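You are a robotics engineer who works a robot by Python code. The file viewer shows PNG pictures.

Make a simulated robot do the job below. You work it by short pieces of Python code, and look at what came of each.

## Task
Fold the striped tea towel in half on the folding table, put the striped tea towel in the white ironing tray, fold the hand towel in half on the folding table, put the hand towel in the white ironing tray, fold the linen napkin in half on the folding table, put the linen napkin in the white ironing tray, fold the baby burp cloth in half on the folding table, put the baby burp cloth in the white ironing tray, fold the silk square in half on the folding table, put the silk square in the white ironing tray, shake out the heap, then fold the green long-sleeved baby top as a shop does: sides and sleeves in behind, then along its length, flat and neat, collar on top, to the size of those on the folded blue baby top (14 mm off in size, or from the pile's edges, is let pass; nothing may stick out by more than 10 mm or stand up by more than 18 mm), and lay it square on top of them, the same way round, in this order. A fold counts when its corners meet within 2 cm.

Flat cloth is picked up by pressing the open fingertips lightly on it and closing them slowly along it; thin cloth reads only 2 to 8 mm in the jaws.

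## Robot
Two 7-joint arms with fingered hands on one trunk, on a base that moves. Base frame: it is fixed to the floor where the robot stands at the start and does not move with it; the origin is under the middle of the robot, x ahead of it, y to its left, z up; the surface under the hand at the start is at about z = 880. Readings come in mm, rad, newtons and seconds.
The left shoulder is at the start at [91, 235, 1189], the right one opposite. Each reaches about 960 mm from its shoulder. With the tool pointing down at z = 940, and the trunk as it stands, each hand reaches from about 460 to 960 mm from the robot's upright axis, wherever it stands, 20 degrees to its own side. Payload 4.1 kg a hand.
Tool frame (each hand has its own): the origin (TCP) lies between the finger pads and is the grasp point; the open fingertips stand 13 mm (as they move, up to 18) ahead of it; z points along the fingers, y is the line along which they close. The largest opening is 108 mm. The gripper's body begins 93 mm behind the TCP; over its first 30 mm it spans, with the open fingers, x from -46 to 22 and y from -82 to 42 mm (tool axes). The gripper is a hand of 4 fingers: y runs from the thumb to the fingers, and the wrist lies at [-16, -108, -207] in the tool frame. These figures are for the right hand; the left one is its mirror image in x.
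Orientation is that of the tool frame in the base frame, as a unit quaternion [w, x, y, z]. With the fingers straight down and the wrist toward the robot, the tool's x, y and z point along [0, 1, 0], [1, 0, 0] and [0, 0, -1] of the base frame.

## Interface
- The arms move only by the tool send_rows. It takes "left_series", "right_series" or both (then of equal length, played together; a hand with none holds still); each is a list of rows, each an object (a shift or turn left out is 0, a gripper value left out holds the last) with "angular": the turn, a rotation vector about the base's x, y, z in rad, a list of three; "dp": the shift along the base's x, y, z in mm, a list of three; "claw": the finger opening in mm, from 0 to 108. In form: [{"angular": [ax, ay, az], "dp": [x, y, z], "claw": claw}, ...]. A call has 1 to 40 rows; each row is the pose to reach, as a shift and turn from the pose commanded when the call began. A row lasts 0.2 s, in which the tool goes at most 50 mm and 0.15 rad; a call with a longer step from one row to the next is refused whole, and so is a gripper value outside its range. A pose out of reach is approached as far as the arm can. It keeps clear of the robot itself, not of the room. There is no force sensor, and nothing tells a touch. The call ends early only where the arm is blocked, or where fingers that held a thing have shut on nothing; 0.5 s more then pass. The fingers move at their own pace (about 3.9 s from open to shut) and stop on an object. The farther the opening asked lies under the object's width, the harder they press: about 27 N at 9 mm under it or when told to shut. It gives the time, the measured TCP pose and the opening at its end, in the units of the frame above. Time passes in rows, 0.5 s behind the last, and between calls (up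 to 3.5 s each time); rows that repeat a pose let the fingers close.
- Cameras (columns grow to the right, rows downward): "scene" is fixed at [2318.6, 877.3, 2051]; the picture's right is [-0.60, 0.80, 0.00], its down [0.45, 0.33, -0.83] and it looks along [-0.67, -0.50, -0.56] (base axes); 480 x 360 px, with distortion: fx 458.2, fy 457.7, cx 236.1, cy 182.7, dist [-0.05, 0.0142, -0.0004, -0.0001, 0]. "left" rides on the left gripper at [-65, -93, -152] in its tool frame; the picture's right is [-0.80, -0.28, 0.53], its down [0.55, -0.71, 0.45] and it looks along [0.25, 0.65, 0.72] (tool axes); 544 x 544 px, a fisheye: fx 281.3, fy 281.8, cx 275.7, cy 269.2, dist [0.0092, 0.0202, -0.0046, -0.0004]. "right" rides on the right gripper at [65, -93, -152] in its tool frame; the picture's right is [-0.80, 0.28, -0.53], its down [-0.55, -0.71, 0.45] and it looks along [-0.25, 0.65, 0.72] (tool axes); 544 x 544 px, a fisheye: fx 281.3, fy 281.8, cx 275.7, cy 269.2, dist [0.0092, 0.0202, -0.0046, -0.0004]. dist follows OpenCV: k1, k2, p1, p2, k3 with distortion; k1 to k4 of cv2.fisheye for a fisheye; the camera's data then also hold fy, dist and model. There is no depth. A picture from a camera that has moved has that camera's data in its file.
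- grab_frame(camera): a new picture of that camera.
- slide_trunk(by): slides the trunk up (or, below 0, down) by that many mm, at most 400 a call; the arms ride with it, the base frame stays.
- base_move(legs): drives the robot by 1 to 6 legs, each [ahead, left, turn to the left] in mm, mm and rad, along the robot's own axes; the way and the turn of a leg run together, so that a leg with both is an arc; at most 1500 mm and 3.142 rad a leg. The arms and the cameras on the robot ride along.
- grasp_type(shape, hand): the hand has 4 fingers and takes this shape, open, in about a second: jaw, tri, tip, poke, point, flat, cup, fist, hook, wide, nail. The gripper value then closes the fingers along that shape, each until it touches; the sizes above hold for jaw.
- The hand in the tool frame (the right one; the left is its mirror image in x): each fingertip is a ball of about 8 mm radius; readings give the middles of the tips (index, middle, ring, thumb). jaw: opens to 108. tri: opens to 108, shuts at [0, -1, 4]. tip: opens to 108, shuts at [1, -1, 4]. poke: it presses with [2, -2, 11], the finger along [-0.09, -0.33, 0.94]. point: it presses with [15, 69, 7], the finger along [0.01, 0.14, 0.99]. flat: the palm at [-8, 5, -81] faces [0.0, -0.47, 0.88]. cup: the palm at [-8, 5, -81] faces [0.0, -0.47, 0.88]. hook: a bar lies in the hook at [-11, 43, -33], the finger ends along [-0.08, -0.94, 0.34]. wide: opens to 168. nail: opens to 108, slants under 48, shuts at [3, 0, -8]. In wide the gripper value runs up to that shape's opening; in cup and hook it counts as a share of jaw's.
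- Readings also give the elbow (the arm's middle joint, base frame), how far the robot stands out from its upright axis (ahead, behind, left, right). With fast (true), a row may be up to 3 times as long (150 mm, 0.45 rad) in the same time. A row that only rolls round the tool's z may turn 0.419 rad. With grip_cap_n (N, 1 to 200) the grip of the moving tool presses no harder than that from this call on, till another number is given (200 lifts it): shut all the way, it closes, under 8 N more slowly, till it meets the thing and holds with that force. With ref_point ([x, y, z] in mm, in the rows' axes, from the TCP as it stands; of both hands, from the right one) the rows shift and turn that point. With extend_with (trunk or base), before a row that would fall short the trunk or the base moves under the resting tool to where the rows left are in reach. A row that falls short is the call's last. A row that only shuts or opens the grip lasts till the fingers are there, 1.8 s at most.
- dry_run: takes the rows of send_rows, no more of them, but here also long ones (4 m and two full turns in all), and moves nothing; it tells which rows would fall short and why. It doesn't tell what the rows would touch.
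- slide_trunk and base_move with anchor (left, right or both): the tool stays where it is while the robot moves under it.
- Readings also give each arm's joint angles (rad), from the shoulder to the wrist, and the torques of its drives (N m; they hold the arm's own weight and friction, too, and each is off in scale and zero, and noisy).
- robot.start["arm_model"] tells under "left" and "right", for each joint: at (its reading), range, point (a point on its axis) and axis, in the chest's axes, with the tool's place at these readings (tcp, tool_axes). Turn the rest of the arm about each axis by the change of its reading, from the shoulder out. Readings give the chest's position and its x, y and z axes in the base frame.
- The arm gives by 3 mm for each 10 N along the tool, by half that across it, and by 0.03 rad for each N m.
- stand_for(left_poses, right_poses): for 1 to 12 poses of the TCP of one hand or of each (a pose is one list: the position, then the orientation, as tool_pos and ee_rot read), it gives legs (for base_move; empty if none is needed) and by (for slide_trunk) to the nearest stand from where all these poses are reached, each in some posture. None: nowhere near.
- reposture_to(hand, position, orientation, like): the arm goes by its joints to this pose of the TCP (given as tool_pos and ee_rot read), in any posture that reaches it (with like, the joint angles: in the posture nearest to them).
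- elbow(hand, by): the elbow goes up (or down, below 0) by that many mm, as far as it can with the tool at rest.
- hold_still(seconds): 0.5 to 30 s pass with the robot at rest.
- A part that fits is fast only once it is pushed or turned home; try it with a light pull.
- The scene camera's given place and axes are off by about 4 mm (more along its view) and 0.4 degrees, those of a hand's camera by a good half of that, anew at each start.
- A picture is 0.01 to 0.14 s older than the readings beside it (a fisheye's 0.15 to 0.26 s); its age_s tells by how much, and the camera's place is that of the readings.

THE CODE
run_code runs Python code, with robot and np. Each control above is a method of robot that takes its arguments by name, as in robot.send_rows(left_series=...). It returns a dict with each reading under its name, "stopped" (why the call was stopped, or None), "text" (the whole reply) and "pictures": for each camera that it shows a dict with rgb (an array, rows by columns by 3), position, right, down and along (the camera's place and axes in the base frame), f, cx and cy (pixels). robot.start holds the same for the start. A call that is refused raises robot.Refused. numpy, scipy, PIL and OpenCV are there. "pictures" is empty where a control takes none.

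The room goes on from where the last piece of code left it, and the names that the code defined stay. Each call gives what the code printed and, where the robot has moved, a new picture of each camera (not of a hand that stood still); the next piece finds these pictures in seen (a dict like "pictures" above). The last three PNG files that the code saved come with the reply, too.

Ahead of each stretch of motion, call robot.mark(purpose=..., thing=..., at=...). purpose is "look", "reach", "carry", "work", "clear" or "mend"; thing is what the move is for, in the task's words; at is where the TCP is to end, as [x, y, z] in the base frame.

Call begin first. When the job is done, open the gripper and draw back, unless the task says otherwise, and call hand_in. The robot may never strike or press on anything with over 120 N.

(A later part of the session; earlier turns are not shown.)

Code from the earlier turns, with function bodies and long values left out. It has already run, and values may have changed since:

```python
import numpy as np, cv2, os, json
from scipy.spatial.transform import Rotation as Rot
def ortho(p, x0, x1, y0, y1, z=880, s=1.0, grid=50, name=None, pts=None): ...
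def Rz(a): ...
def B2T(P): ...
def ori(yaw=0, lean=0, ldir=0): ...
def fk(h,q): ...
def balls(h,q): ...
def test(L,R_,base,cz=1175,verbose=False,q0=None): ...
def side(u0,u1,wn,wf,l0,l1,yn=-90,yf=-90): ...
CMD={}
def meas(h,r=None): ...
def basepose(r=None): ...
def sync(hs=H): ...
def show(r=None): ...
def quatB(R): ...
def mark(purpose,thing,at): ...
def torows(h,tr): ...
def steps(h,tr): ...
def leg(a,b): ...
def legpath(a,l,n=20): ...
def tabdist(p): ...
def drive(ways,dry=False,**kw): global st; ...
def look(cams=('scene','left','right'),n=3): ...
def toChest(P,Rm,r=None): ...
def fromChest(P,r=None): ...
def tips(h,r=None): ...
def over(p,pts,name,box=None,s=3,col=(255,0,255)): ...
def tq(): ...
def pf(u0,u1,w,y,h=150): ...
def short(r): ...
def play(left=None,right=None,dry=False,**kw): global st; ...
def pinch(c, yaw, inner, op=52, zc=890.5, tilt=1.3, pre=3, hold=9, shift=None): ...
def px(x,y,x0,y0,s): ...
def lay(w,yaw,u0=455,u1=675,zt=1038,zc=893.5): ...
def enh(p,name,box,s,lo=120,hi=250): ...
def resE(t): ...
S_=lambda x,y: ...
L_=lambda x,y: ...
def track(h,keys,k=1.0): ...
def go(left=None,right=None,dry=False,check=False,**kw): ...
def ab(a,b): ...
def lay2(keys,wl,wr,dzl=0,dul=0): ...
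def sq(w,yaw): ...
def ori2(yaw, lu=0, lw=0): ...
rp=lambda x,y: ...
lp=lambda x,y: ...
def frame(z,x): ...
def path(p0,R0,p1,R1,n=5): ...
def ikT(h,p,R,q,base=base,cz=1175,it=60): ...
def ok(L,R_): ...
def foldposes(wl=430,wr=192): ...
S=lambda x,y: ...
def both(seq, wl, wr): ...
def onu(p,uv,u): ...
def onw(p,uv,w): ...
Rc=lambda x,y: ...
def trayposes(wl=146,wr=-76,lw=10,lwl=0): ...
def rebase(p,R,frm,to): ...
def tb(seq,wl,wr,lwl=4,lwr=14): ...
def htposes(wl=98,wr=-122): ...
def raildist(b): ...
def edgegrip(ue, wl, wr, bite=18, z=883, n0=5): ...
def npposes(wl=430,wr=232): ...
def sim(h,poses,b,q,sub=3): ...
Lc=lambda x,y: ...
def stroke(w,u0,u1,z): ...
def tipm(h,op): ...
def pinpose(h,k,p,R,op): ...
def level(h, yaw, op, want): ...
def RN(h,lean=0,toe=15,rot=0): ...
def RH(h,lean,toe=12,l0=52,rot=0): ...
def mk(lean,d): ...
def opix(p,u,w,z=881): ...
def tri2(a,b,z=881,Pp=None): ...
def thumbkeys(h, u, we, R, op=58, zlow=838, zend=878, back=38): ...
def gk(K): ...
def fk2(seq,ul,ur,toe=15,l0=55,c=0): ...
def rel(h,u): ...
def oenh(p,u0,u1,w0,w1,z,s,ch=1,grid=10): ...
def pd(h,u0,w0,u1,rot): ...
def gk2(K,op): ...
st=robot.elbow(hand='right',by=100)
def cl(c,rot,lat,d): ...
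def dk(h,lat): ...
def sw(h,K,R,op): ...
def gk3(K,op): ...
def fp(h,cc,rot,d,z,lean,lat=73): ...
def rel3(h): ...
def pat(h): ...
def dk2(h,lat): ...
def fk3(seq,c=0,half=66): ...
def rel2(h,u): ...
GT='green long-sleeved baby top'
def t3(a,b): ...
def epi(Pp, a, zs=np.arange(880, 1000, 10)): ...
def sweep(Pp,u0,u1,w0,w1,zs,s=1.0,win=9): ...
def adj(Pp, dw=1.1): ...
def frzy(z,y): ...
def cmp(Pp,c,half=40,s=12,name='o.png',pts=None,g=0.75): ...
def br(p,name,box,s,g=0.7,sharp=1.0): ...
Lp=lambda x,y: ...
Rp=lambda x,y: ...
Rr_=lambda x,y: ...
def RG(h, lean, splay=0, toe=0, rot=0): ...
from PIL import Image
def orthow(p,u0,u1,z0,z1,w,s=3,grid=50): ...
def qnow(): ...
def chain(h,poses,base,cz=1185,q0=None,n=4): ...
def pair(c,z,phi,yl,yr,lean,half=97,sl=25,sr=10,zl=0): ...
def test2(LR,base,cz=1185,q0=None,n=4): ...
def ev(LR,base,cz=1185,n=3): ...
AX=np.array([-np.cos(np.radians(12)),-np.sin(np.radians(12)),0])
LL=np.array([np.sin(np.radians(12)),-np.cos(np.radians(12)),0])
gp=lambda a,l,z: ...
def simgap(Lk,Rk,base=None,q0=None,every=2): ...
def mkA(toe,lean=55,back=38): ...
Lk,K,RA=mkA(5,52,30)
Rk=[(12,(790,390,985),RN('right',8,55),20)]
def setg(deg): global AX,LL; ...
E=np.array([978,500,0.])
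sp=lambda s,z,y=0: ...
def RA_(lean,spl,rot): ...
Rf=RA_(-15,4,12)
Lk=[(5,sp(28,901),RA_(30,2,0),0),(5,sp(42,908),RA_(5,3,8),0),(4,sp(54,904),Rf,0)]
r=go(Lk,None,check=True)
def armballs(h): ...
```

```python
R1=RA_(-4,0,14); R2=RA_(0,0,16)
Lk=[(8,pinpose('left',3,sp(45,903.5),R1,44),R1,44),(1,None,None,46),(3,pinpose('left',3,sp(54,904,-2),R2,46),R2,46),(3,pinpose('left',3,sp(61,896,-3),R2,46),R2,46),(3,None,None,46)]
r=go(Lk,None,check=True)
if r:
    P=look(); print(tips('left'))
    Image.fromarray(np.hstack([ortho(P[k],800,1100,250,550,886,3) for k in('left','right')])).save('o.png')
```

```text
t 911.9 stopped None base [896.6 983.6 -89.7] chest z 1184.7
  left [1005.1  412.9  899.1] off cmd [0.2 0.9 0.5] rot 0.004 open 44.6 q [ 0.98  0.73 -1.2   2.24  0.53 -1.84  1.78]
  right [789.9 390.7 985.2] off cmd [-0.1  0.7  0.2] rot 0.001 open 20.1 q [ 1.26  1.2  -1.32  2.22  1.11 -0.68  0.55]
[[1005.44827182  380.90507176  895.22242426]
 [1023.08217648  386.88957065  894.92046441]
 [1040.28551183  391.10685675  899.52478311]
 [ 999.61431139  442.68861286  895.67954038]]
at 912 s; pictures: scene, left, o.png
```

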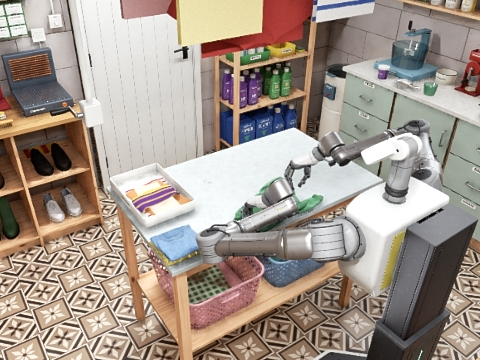

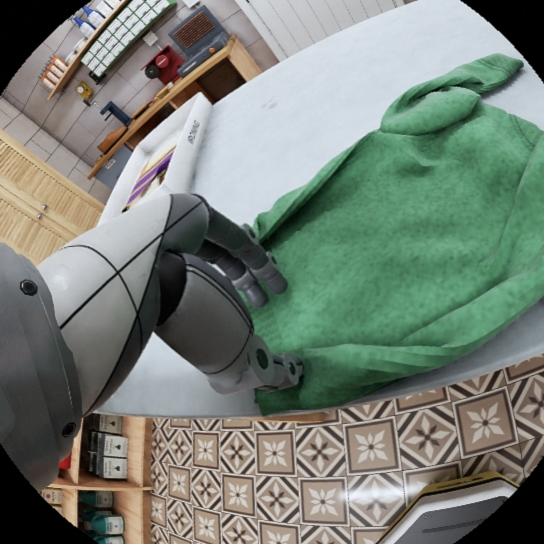

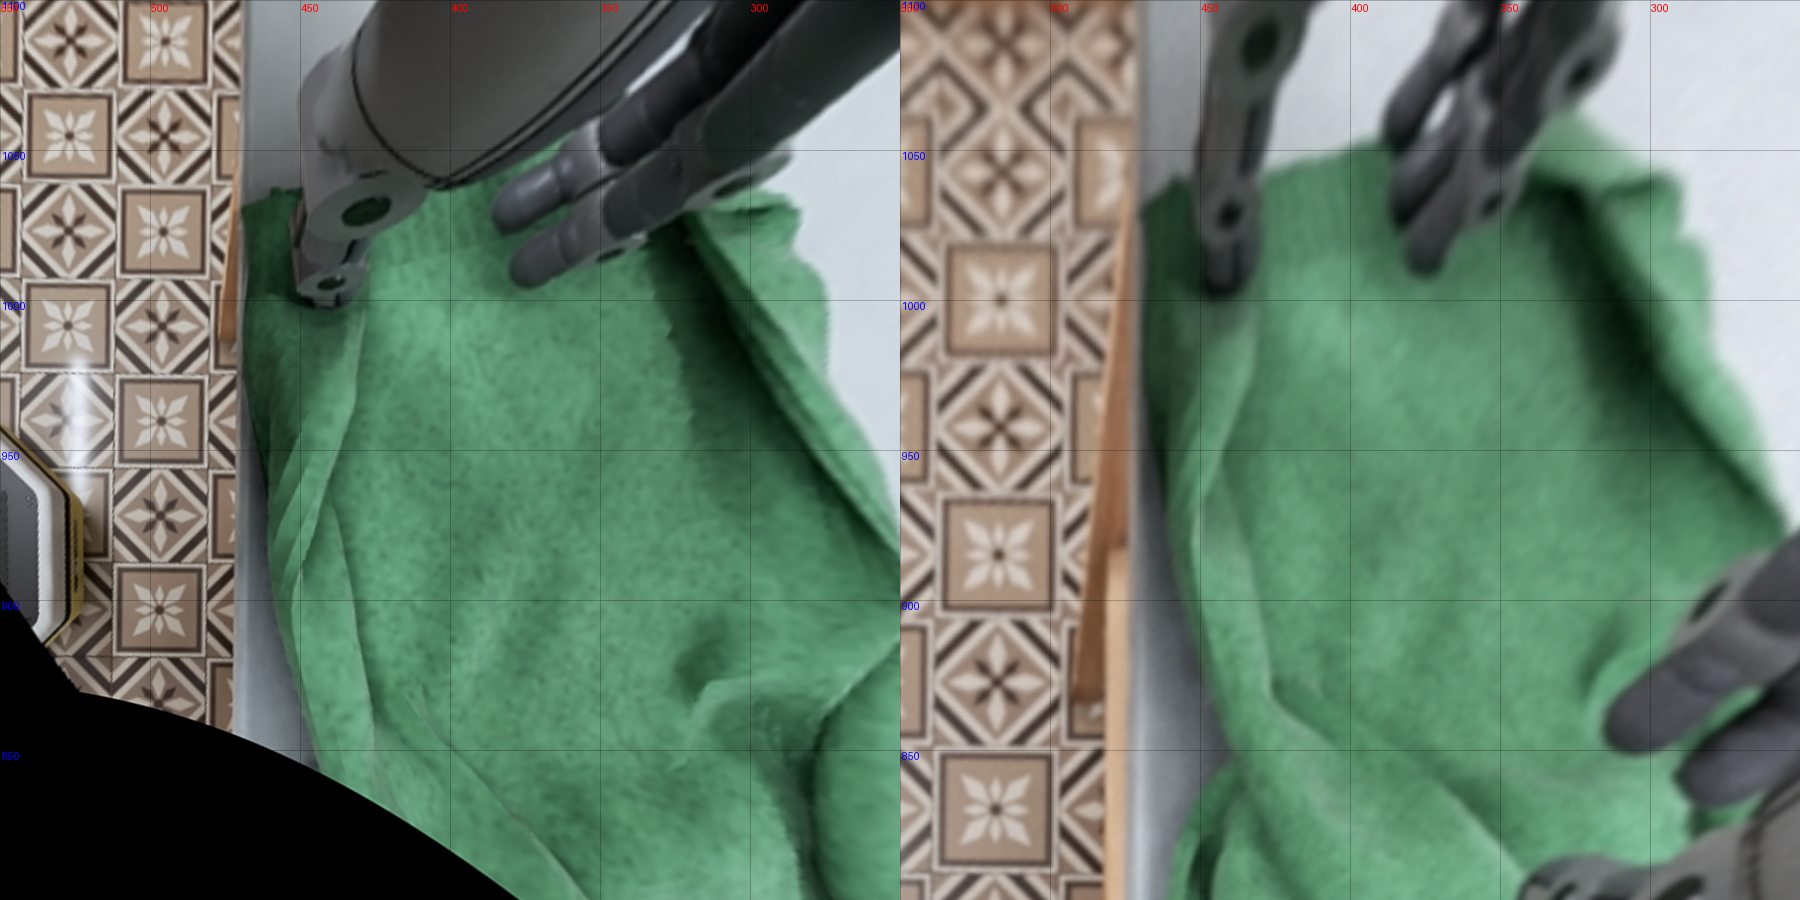

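```python
p,R=CMD['left']
mark('clear',GT,(1040,480,1010))
Lk=[(3,p+[0,0,22],None,46),(7,(1060,490,1010),RN('left',4,0),80)]
Rk=[(4,None,None,20),(6,(820,440,1000),RN('right',6,70),40)]
print(simgap(Lk,Rk))
r=go(Lk,Rk,check=True)
print(B2T(st['left_elbow']),B2T(st['right_elbow']))
if r:
    P=look()
    Image.fromarray(np.hstack([ortho(P[k],620,1100,150,520,886,2.5) for k in('left','right')])).save('o.png')
```

```text
('err', 73, 'mg', np.float64(0.02), 'min gap', 103, 'lowest elbow', 1046)
NOT SENT: left hand would fall short: row 8, 9, 10 (row 8: joint 4, 6 at its end (1 is at the shoulder); short by 8.0 mm and 0.017 rad; another posture of the arm reaches the last pose; with extend_with the robot looks for a place from which the rows are in reach)
left fingertips at the last pose, as now bent (base frame): [[1143.0, 103.0, 1009.0], [1161.0, 98.0, 1009.0], [1178.0, 91.0, 1013.0], [1174.0, 158.0, 1006.0]]
right fingertips at the last pose, as now bent (base frame): [[936.0, 153.0, 998.0], [925.0, 139.0, 998.0], [914.0, 125.0, 1002.0], [903.0, 168.0, 996.0]]
[1321.47712594  591.89796892 1051.        ] [ 377.48579322  636.67925671 1212.        ]
at 912 s; pictures: scene
```

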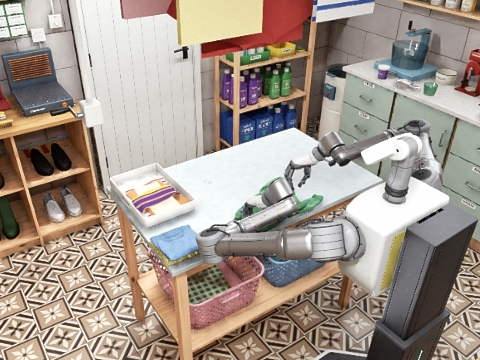

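```python
Lk=[(3,p+[0,0,22],None,46),(6,(1030,430,990),RN('left',0,-10),80)]
Rk=[(3,None,None,20),(6,(830,430,990),RN('right',6,70),40)]
r=go(Lk,Rk,check=True)
if r:
    st=robot.elbow(hand='left',by=150); sync(); print(B2T(st['left_elbow']),B2T(st['right_elbow']))
    drive([(870,925,-90)])
    P=look()
    Image.fromarray(np.hstack([ortho(P[k],620,1100,150,520,886,2.5) for k in('left','right')])).save('o.png')
```

```text
t 914.2 stopped None base [896.6 983.6 -89.7] chest z 1185.9
  left [1030.5  431.5  990.5] off cmd [0.5 1.5 0.5] rot 0.009 open 78.0 q [ 1.11  0.89 -1.09  2.41  0.77 -1.85  1.73]
  right [830.3 430.8 990.9] off cmd [0.3 0.8 0.9] rot 0.006 open 38.8 q [ 1.35  1.14 -1.35  2.25  1.35 -0.67  0.27]
[1357.84509075  590.35811972 1279.        ] [ 398.0639218  616.1478022 1233.       ]
leg [ 5.856e+01 -2.679e+01 -1.000e-02] least distance to the table 449.0
t 917.2 stopped None base [870.  922.1 -90.1] chest z 1186.6
  left [999.7 371.5 991.4] off cmd [0. 0. 0.] rot 0.000 open 80.8 q [ 1.58  1.04 -1.65  2.43  0.87 -1.46  2.01]
  right [800.  372.5 991.1] off cmd [0. 0. 0.] rot 0.000 open 38.8 q [ 1.36  1.14 -1.37  2.25  1.35 -0.66  0.28]
at 917 s; pictures: scene, right, left, o.png
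```

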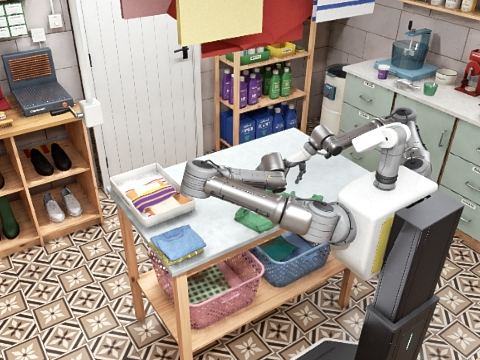

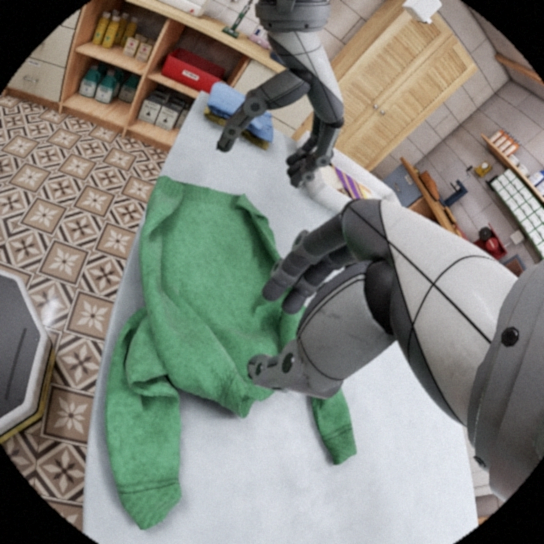

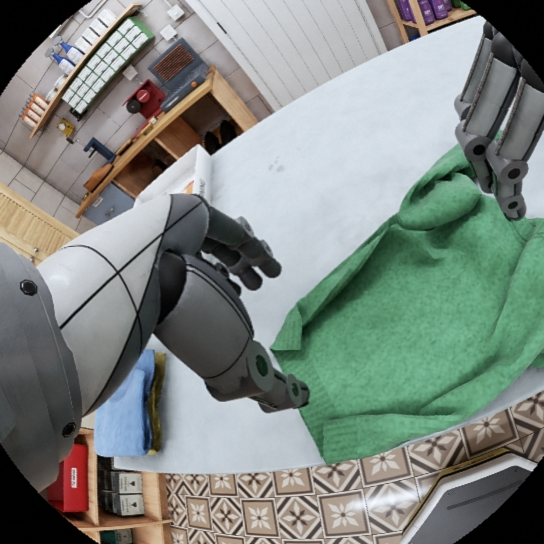

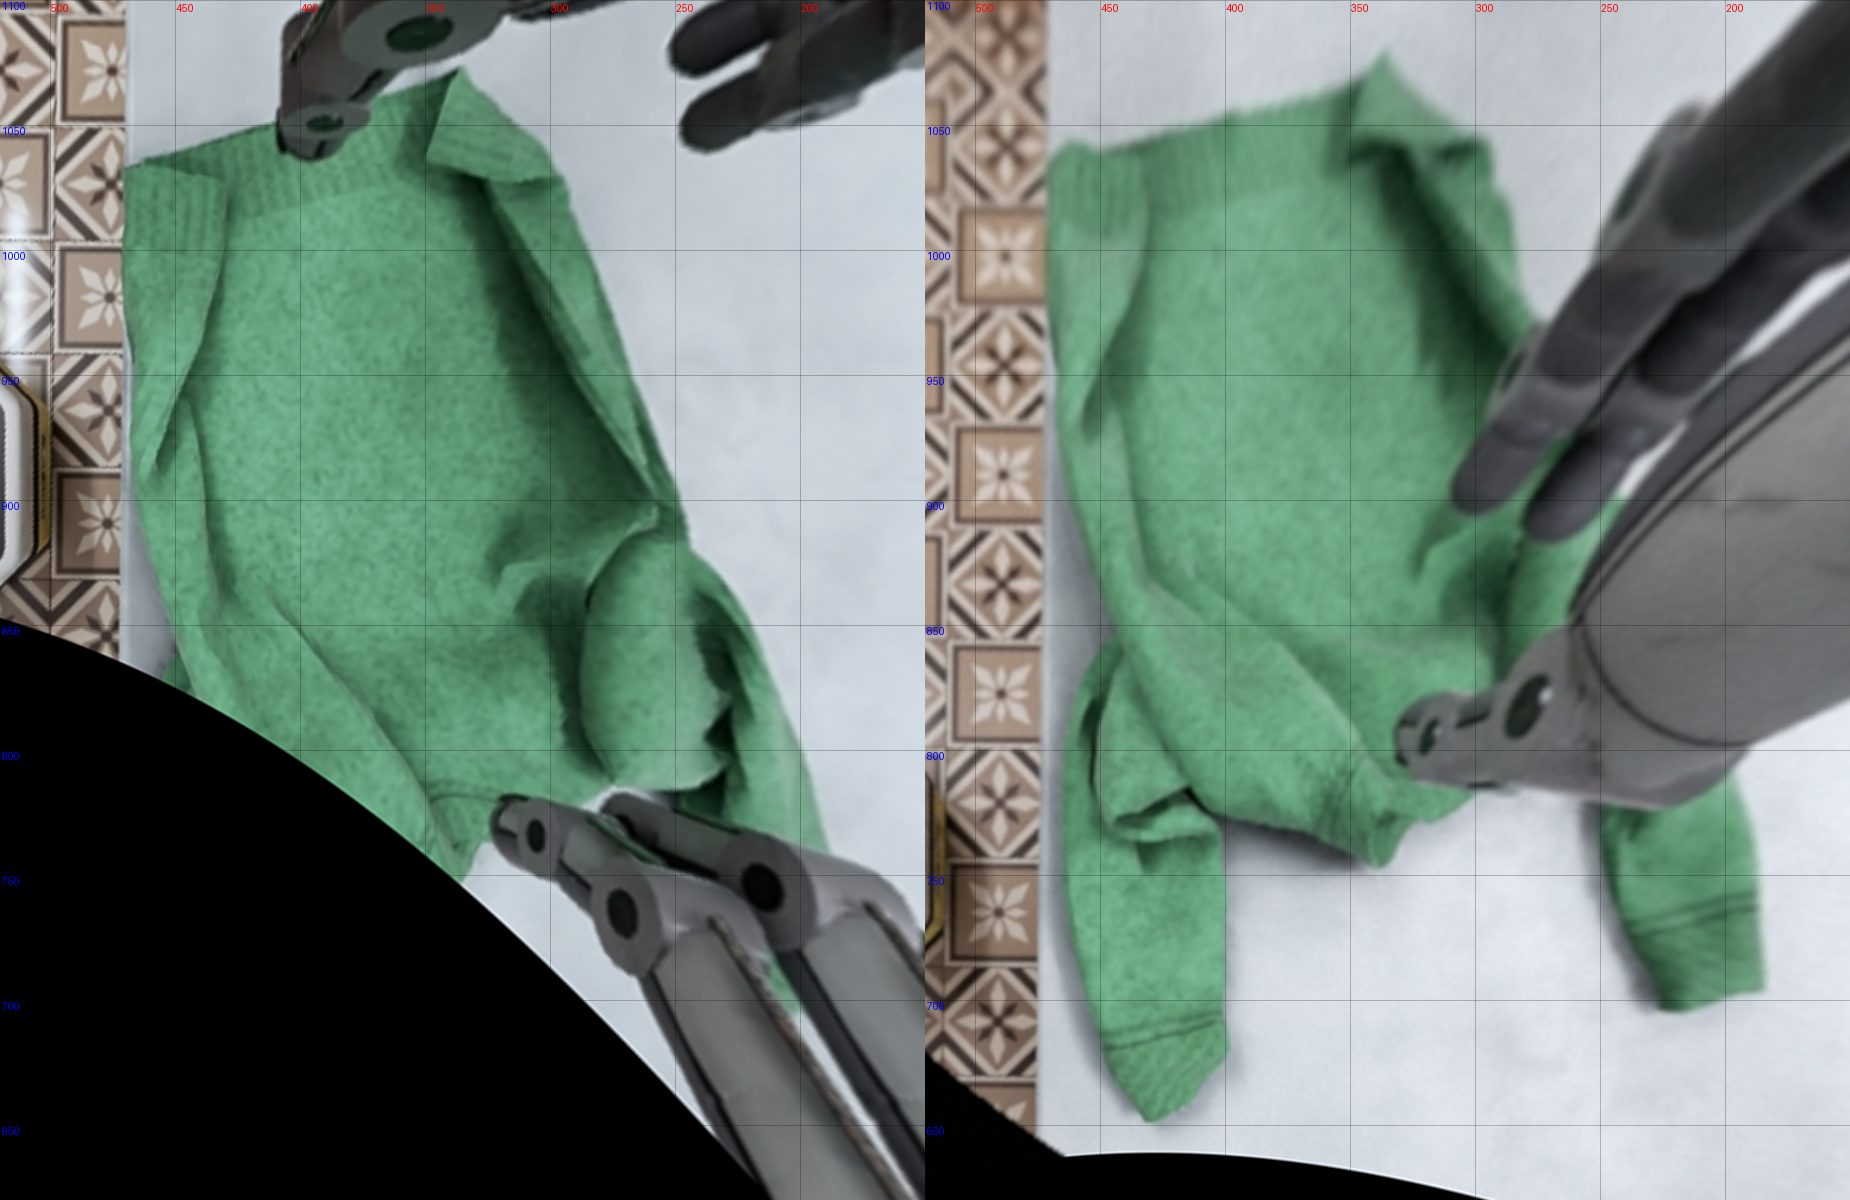

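```python
def turnkeys(pl,yl,pr,yr,c0,c1,ang,zl,zr,ol,orr,n=5,rows=5,fl=1.0,fr=1.0,ln=(1,1)):
    Lk=[];Rk=[]
    for i in range(1,n+1):
        t=i/n; Z=Rz(np.radians(ang*t))[:2,:2]; c=np.array(c0)+(np.array(c1)-np.array(c0))*t
        a=c+Z@(np.array(pl)-c0); b=c+Z@(np.array(pr)-c0)
        y1=yl+ang*t*fl; y2=yr+ang*t*fr
        Lk.append((rows,(*a,zl),ori(y1,ln[0],y1+180),ol)); Rk.append((rows,(*b,zr),ori(y2,ln[1],y2+180),orr))
    return Lk,Rk
pl=(997,394); pr=(832,335)
for wf in(305,325):
    TL,TR=turnkeys(pl,-73,pr,15,np.array(pr),(850,wf),-107,894.5,893.5,84,24,ln=(-1.2,1))
    Lk=[(5,(*pl,915),ori(-73,-1.2,107),84),(3,(*pl,894.5),None,84),(1,None,None,84)]+TL
    Rk=[(5,(*pr,915),ori(15,1,195),24),(3,(*pr,893.5),None,24),(1,None,None,24)]+TR
    print(wf,simgap(Lk,Rk),ok(Lk,Rk))
```

```text
305 ('err', 11, 'mg', np.float64(0.08), 'min gap', 64, 'lowest elbow', 1094) left hand would fall short: row 34 (row 34: the arm is stretched; short by 8.0 mm and 0.07 rad; no clear posture reaches the last pose from here; it does with the base 100.0 mm ahead and 0.0 to the left; it does with the tool turn
325 ('err', 0, 'mg', np.float64(0.08), 'min gap', 94, 'lowest elbow', 1089) OK
at 917 s; pictures: scene
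```

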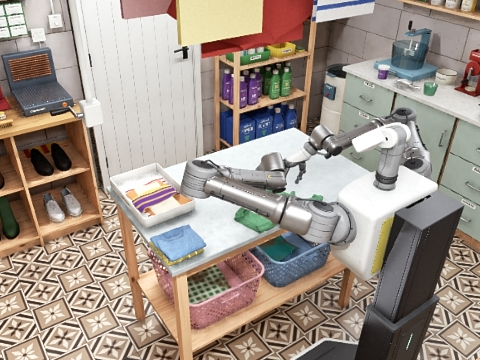

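```python
TL,TR=turnkeys(pl,-73,pr,15,np.array(pr),(875,316),-107,894.2,893.2,84,24,ln=(-1.2,1))
Lk=[(5,(*pl,915),ori(-73,-1.2,107),84),(3,(*pl,894.2),None,84),(1,None,None,84)]+TL
Rk=[(5,(*pr,915),ori(15,1,195),24),(3,(*pr,893.2),None,24),(1,None,None,24)]+TR
mark('work',GT,(875,140,894))
r=go(Lk,Rk,check=True)
if r:
    P=look()
    Image.fromarray(np.hstack([ortho(P[k],650,1100,30,520,886,1.9) for k in('left','right')])).save('o.png')
```

```text
t 924.6 stopped None base [870.  922.3 -90.1] chest z 1186.3
  left [882.  138.8 894.6] off cmd [-1.2 -2.1  0.4] rot 0.013 open 59.9 q [ 1.48  0.28 -1.26  0.53  2.09 -1.21 -1.18]
  right [875.1 315.9 894.5] off cmd [ 0.1 -0.1  1.3] rot 0.004 open 25.7 q [ 1.17  0.57 -1.35  2.02  0.57 -1.61  1.69]
at 925 s; pictures: scene, right, left, o.png
```

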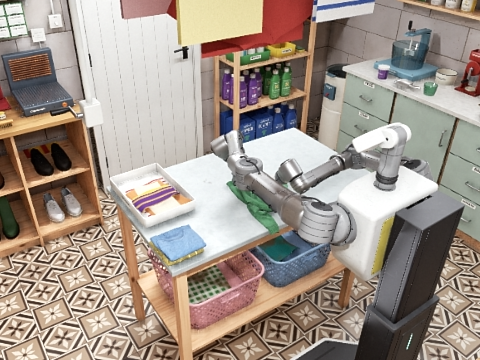

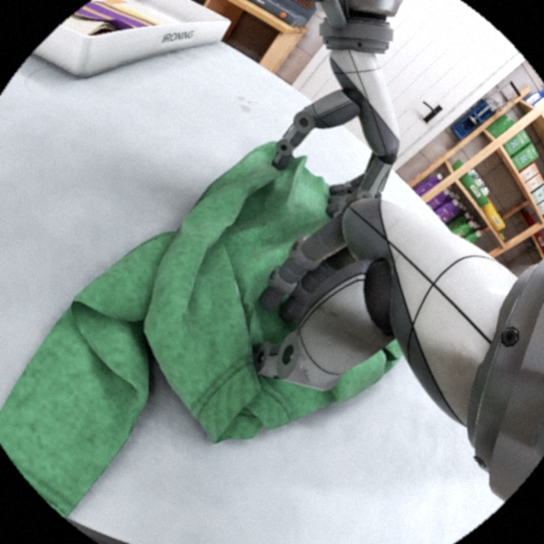

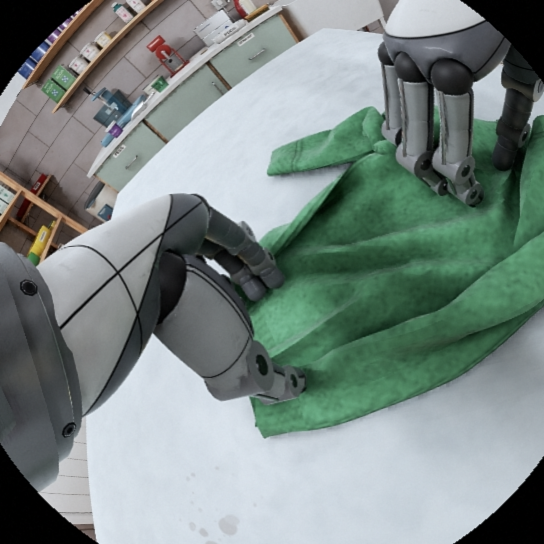

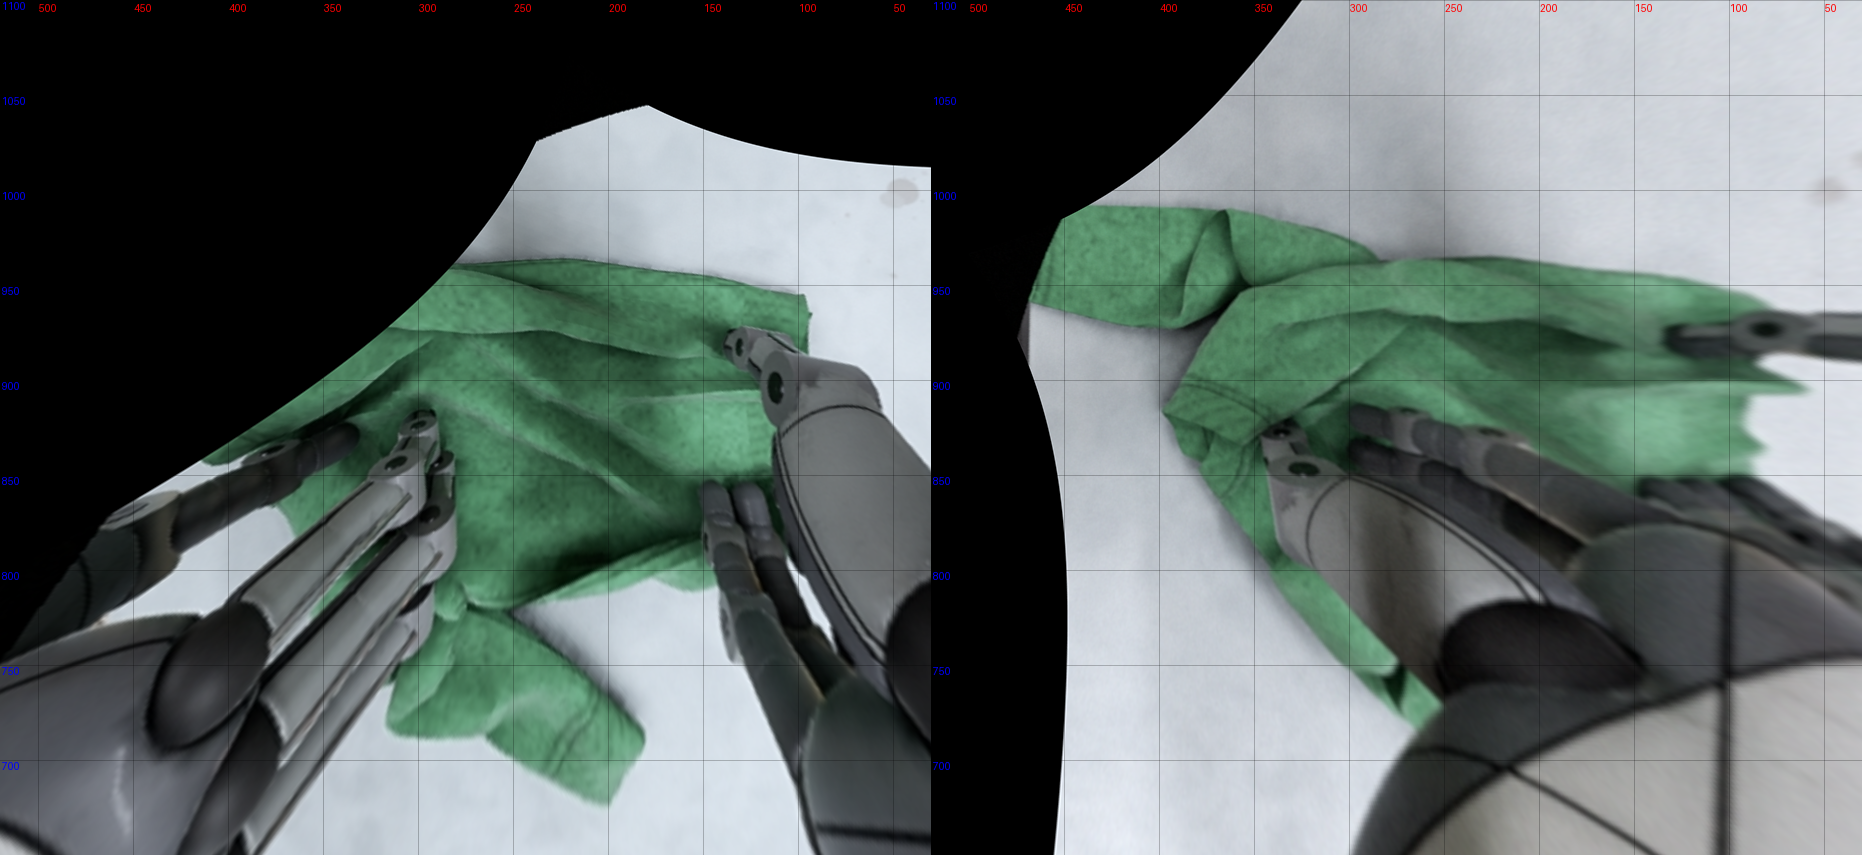

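```python
pL,RL=CMD['left']; pR,RR=CMD['right']
Lk=[(2,pL+[0,0,1.3],None,88),(6,None,None,88)]
r=go(Lk,None)
print(tips('left'))
```

```text
t 927.3 stopped None base [870.  922.3 -90.1] chest z 1186.3
  left [882.7 137.4 895.1] off cmd [-0.5 -3.6 -0.4] rot 0.005 open 72.9 q [ 1.48  0.28 -1.26  0.53  2.09 -1.21 -1.18]
  right [875.4 315.5 894.5] off cmd [ 0.4 -0.5  1.3] rot 0.004 open 17.7 q [ 1.17  0.57 -1.35  2.02  0.57 -1.61  1.7 ]
[[837.32477564 145.16558071 890.57732019]
 [837.05566313 127.86600371 890.84604688]
 [842.92044204 109.8382644  894.62691762]
 [925.85075907 131.93632036 892.78343182]]
at 928 s; pictures: scene, right, left
```

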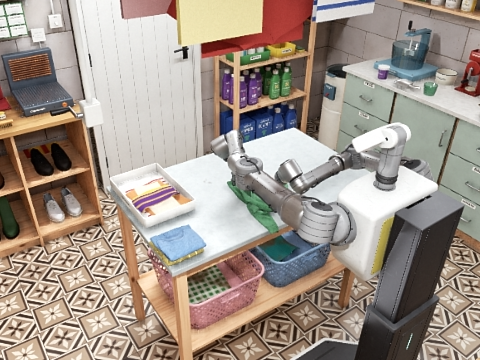

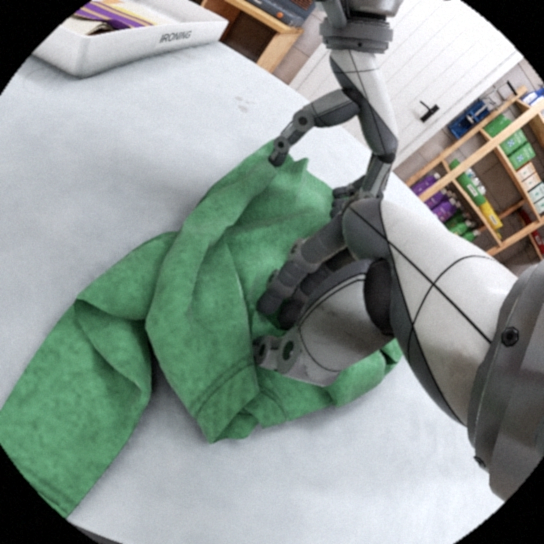

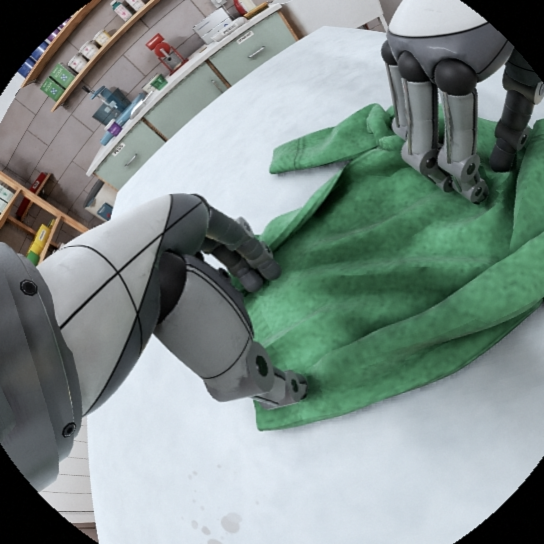

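```python
mark('reach',GT,(990,400,1000))
Lk=[(2,pL+[0,0,2.3],None,92),(5,None,None,92),(3,pL+[0,0,28],None,86),(12,(1010,380,1010),RN('left',5,50),60)]
Rk=[(7,None,None,24),(3,pR+[0,0,28],None,30),(12,(740,340,1010),RN('right',5,40),60)]
print(simgap(Lk,Rk))
r=go(Lk,Rk,check=True)
if r:
    P=look()
    Image.fromarray(np.hstack([ortho(P[k],620,1080,50,540,886,1.9) for k in('left','right')])).save('o.png')
```

```text
('err', 0, 'mg', np.float64(0.13), 'min gap', 64, 'lowest elbow', 1087)
t 933.0 stopped None base [870.  922.3 -90.1] chest z 1186.8
  left [1011.2  379.5 1009.7] off cmd [ 1.2 -0.5 -0.3] rot 0.006 open 59.9 q [ 1.71  1.34 -1.88  2.38  0.91 -0.5   0.92]
  right [ 740.2  339.2 1009.9] off cmd [ 0.2 -0.8 -0.1] rot 0.002 open 58.5 q [ 1.17  1.19 -1.15  2.3   1.   -0.96  0.83]
at 933 s; pictures: scene, right, left, o.png
```

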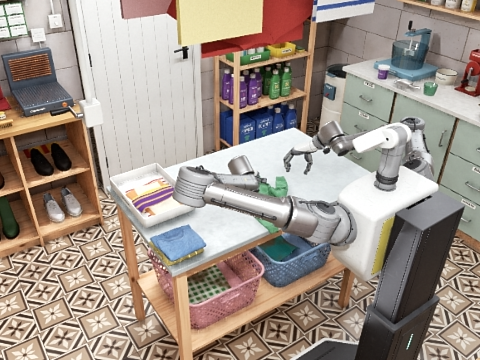

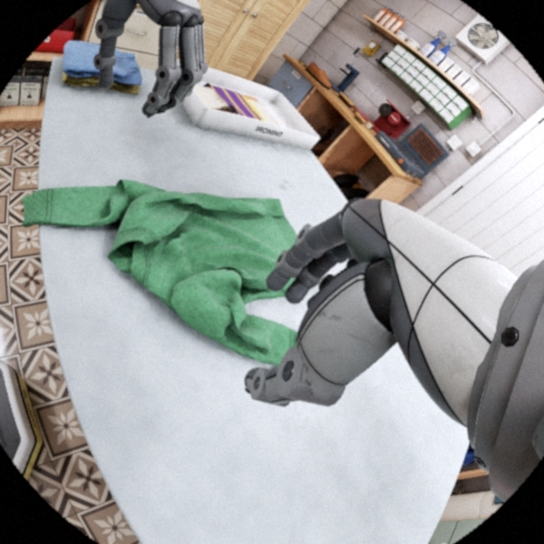

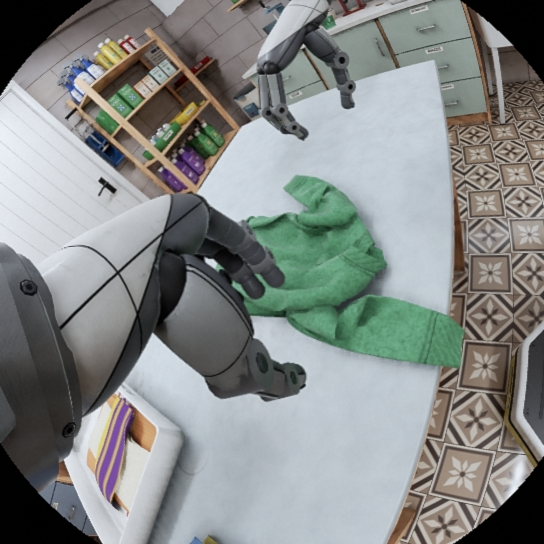

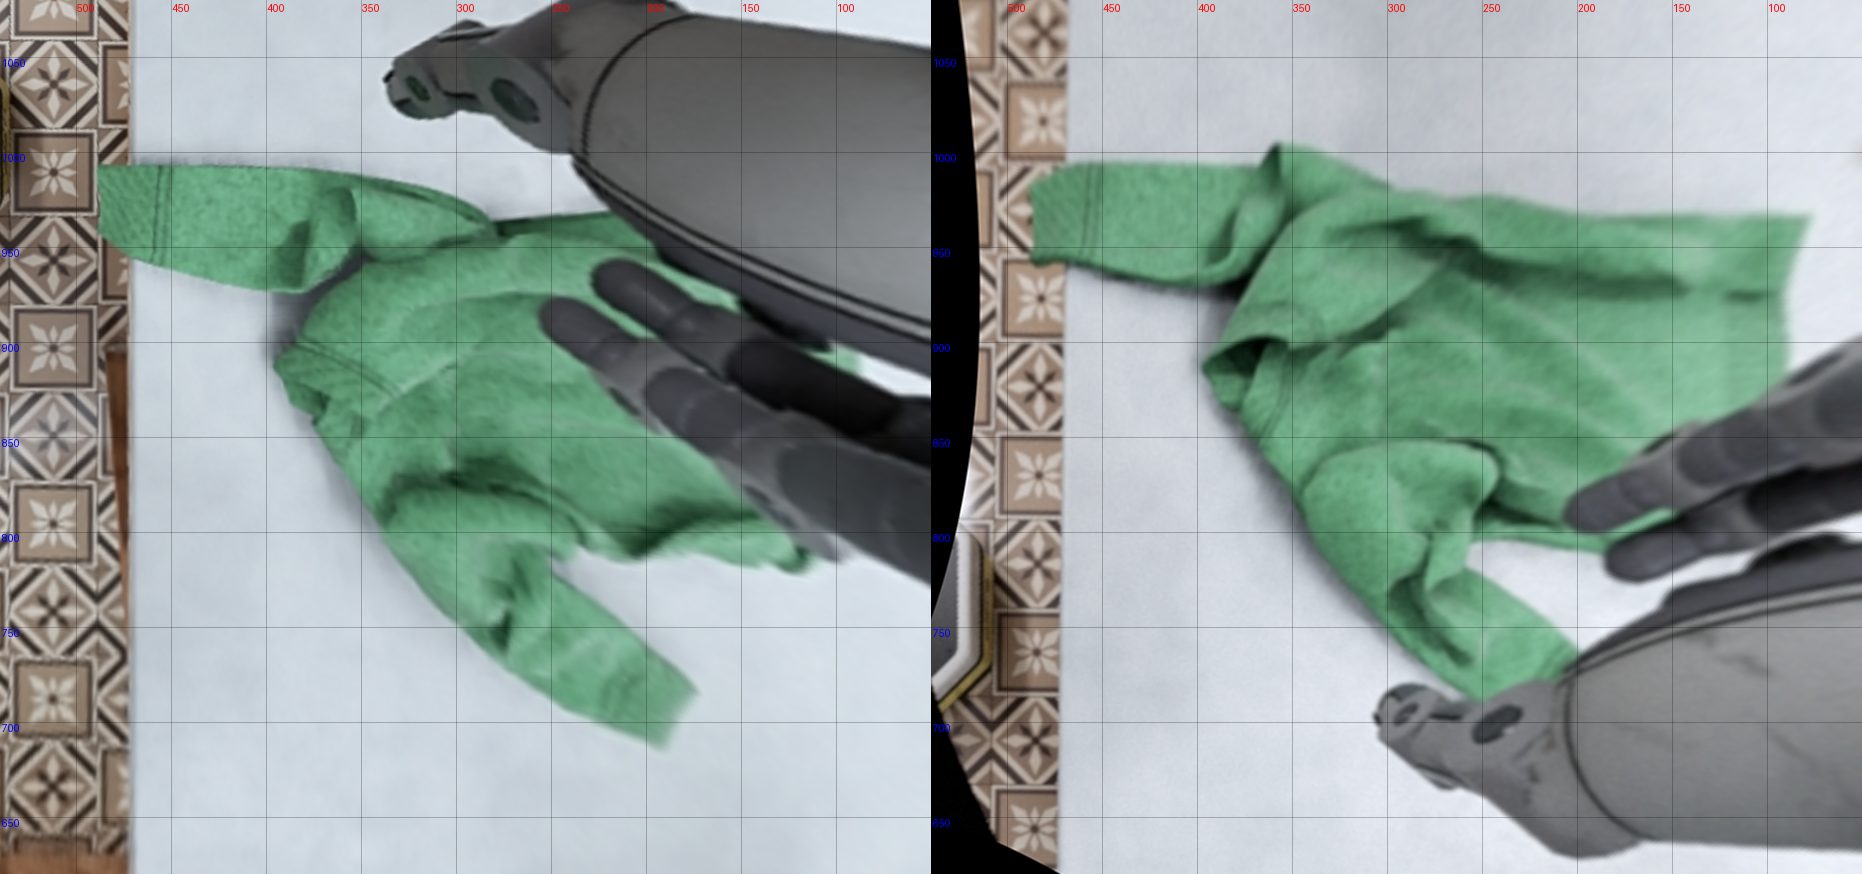

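```python
cA=np.array([968,443.]); cB=np.array([728,211.])
RcA=ori(-8,1.3,172); RcB=ori(-41,1.3,139)
mark('reach',GT,(*cA,893))
Lk=[(12,(*cA,935),RcA,72)]; Rk=[(3,None,None,60),(9,(*cB,935),RcB,72)]
print(simgap(Lk,Rk))
r=go(Lk,Rk,check=True)
if r:
    P=look()
    Image.fromarray(np.hstack([ortho(P[k],620,1080,50,540,886,1.9,pts=[cA,cB]) for k in('left','right')])).save('o.png')
```

```text
('err', 54, 'mg', np.float64(0.02), 'min gap', 112, 'lowest elbow', 1171)
NOT SENT: left hand would fall short: row 14, 15, 16 (row 14: joint 6, 7 at its end (1 is at the shoulder); short by 5.0 mm and 0.122 rad; another posture of the arm reaches the last pose; with extend_with the robot looks for a place from which the rows are in reach)
left fingertips at the last pose, as now bent (base frame): [[1087.0, 88.0, 932.0], [1097.0, 104.0, 932.0], [1105.0, 119.0, 936.0], [1026.0, 133.0, 931.0]]
right fingertips at the last pose, as now bent (base frame): [[784.0, -59.0, 931.0], [767.0, -69.0, 931.0], [752.0, -78.0, 934.0], [735.0, -2.0, 931.0]]
at 933 s; pictures: scene
```

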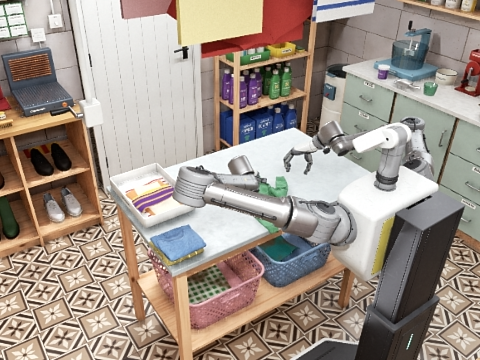

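```python
def oriT(yaw,tilt,lean=1.3):
    # tilt about the closing axis: top of the hand goes toward yaw-90 for tilt>0
    a=np.radians(yaw); return Rot.from_rotvec(np.array([np.cos(a),np.sin(a),0])*np.radians(tilt)).as_matrix()@ori(yaw,lean,yaw+180)
for yaw in(-10,-20,-30):
    for tilt in(0,12,24):
        R=oriT(yaw,tilt); print(yaw,tilt,np.round(-R[:,2],2),ok([(12,(968,438,935),R,76),(3,(968,438,894),None,76)],None)[:90])
```

```text
-10 0 [-0.02  0.    1.  ] left hand would fall short: row 11, 12, 13, 14, 15 (row 11: joint 6, 7 at its end (1 is at
-10 12 [-0.06 -0.2   0.98] OK
-10 24 [-0.09 -0.4   0.91] OK
-20 0 [-0.02  0.01  1.  ] left hand would fall short: row 12, 13, 14, 15 (row 12: joint 6, 7 at its end (1 is at the
-20 12 [-0.09 -0.19  0.98] OK
-20 24 [-0.16 -0.37  0.91] OK
-30 0 [-0.02  0.01  1.  ] left hand would fall short: row 13, 14, 15 (row 13: joint 6, 7 at its end (1 is at the sho
-30 12 [-0.12 -0.17  0.98] OK
-30 24 [-0.22 -0.34  0.91] OK
at 933 s; pictures: scene
```

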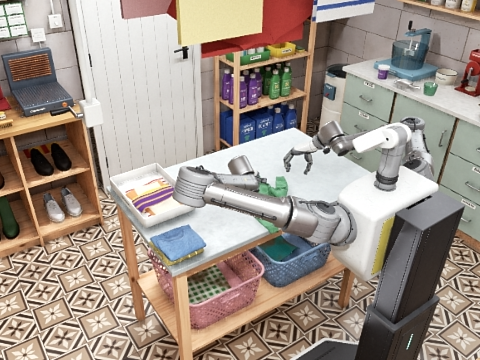

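```python
cA=np.array([968,441.]); RcA=oriT(-8,10,3)
Lk=[(12,(*cA,930),RcA,72)]; Rk=[(3,None,None,60),(9,(*cB,930),RcB,72)]
r=go(Lk,Rk,check=True)
if r:
    P=look()
    Image.fromarray(np.hstack([ortho(P[k],620,1080,50,540,886,1.9,pts=[cA,cB]) for k in('left','right')])).save('o.png')
```

```text
t 936.8 stopped None base [870.  922.3 -90.1] chest z 1186.2
  left [967.5 439.4 929.6] off cmd [-0.5 -1.6 -0.4] rot 0.007 open 71.5 q [ 2.14  0.39 -2.13  2.07  2.01 -1.32  3.03]
  right [728.2 210.3 929.4] off cmd [ 0.2 -0.7 -0.6] rot 0.006 open 70.1 q [ 1.23  0.97 -1.26  1.75  1.33 -0.79  0.24]
at 937 s; pictures: scene, right, left, o.png
```

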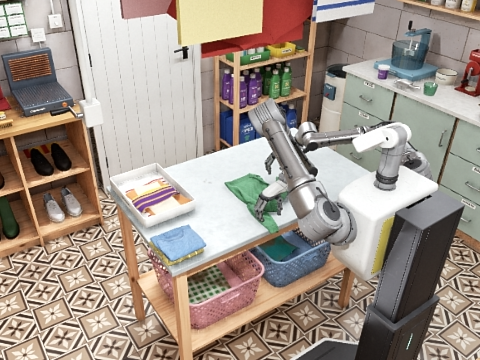

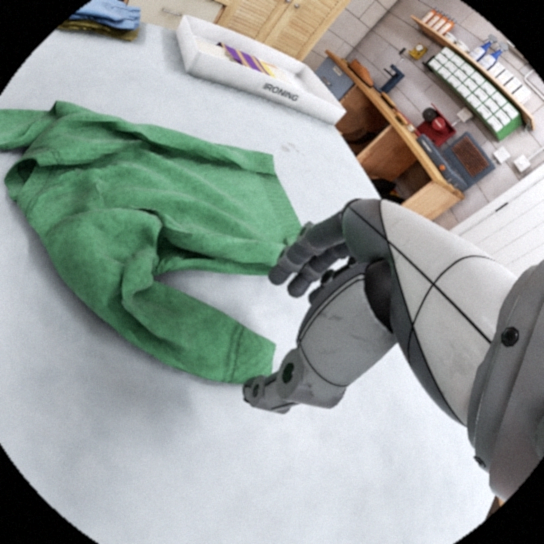

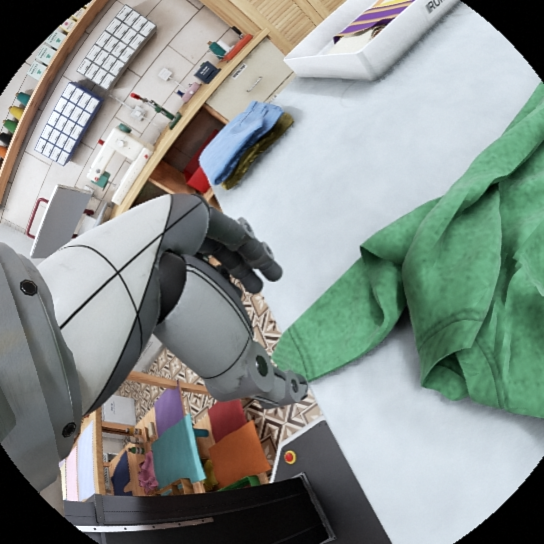

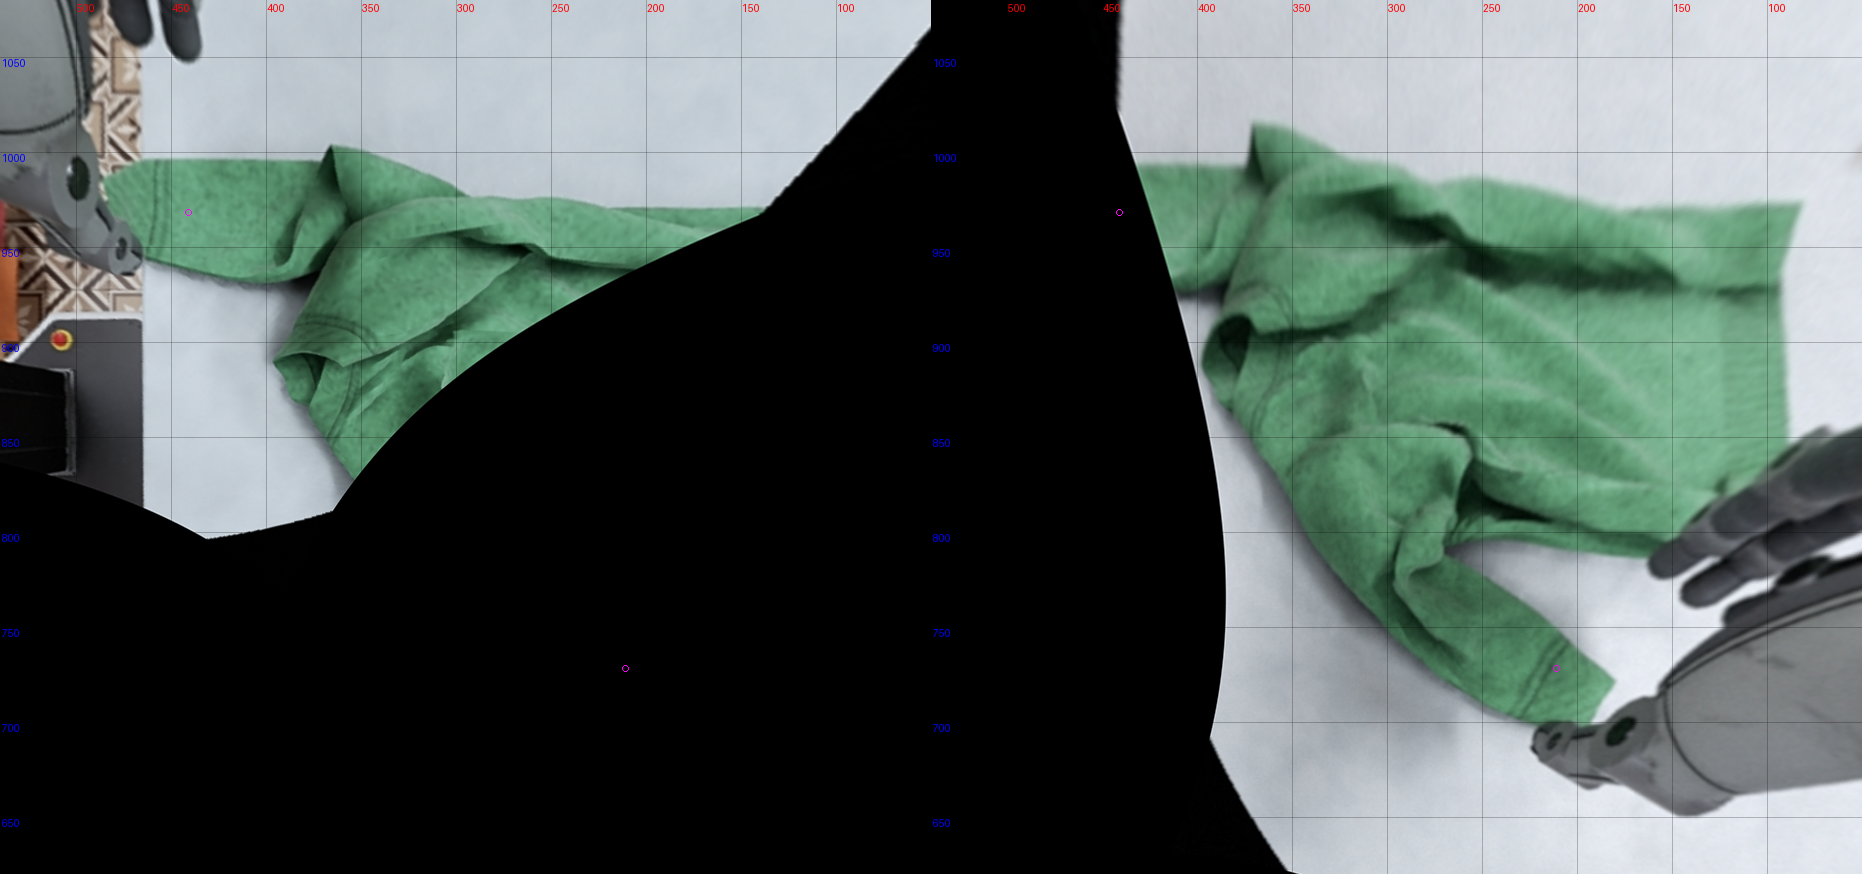

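```python
cA=np.array([969,446.]); cB=np.array([727,215.])
Lk=[(4,(*cA,893),None,72),(1,None,None,72),(13,(*cA,893),None,0),(3,None,None,0),(3,(*cA,912),None,0)]
Rk=[(4,(*cB,892.5),None,72),(1,None,None,72),(13,(*cB,892.5),None,0),(3,None,None,0),(3,(*cB,912),None,0)]
r=go(Lk,Rk,check=True,grip_cap_n=10)
```

```text
t 943.0 stopped None base [870.  922.3 -90.1] chest z 1186.2
  left [968.4 445.2 911.7] off cmd [-0.6 -0.8 -0.3] rot 0.004 open 9.4 q [ 2.19  0.3  -2.22  2.07  2.06 -1.18  3.  ]
  right [726.8 214.5 911.4] off cmd [-0.2 -0.5 -0.6] rot 0.006 open 10.8 q [ 1.2   0.97 -1.27  1.75  1.29 -0.77  0.25]
at 943 s; pictures: scene, right, left
```

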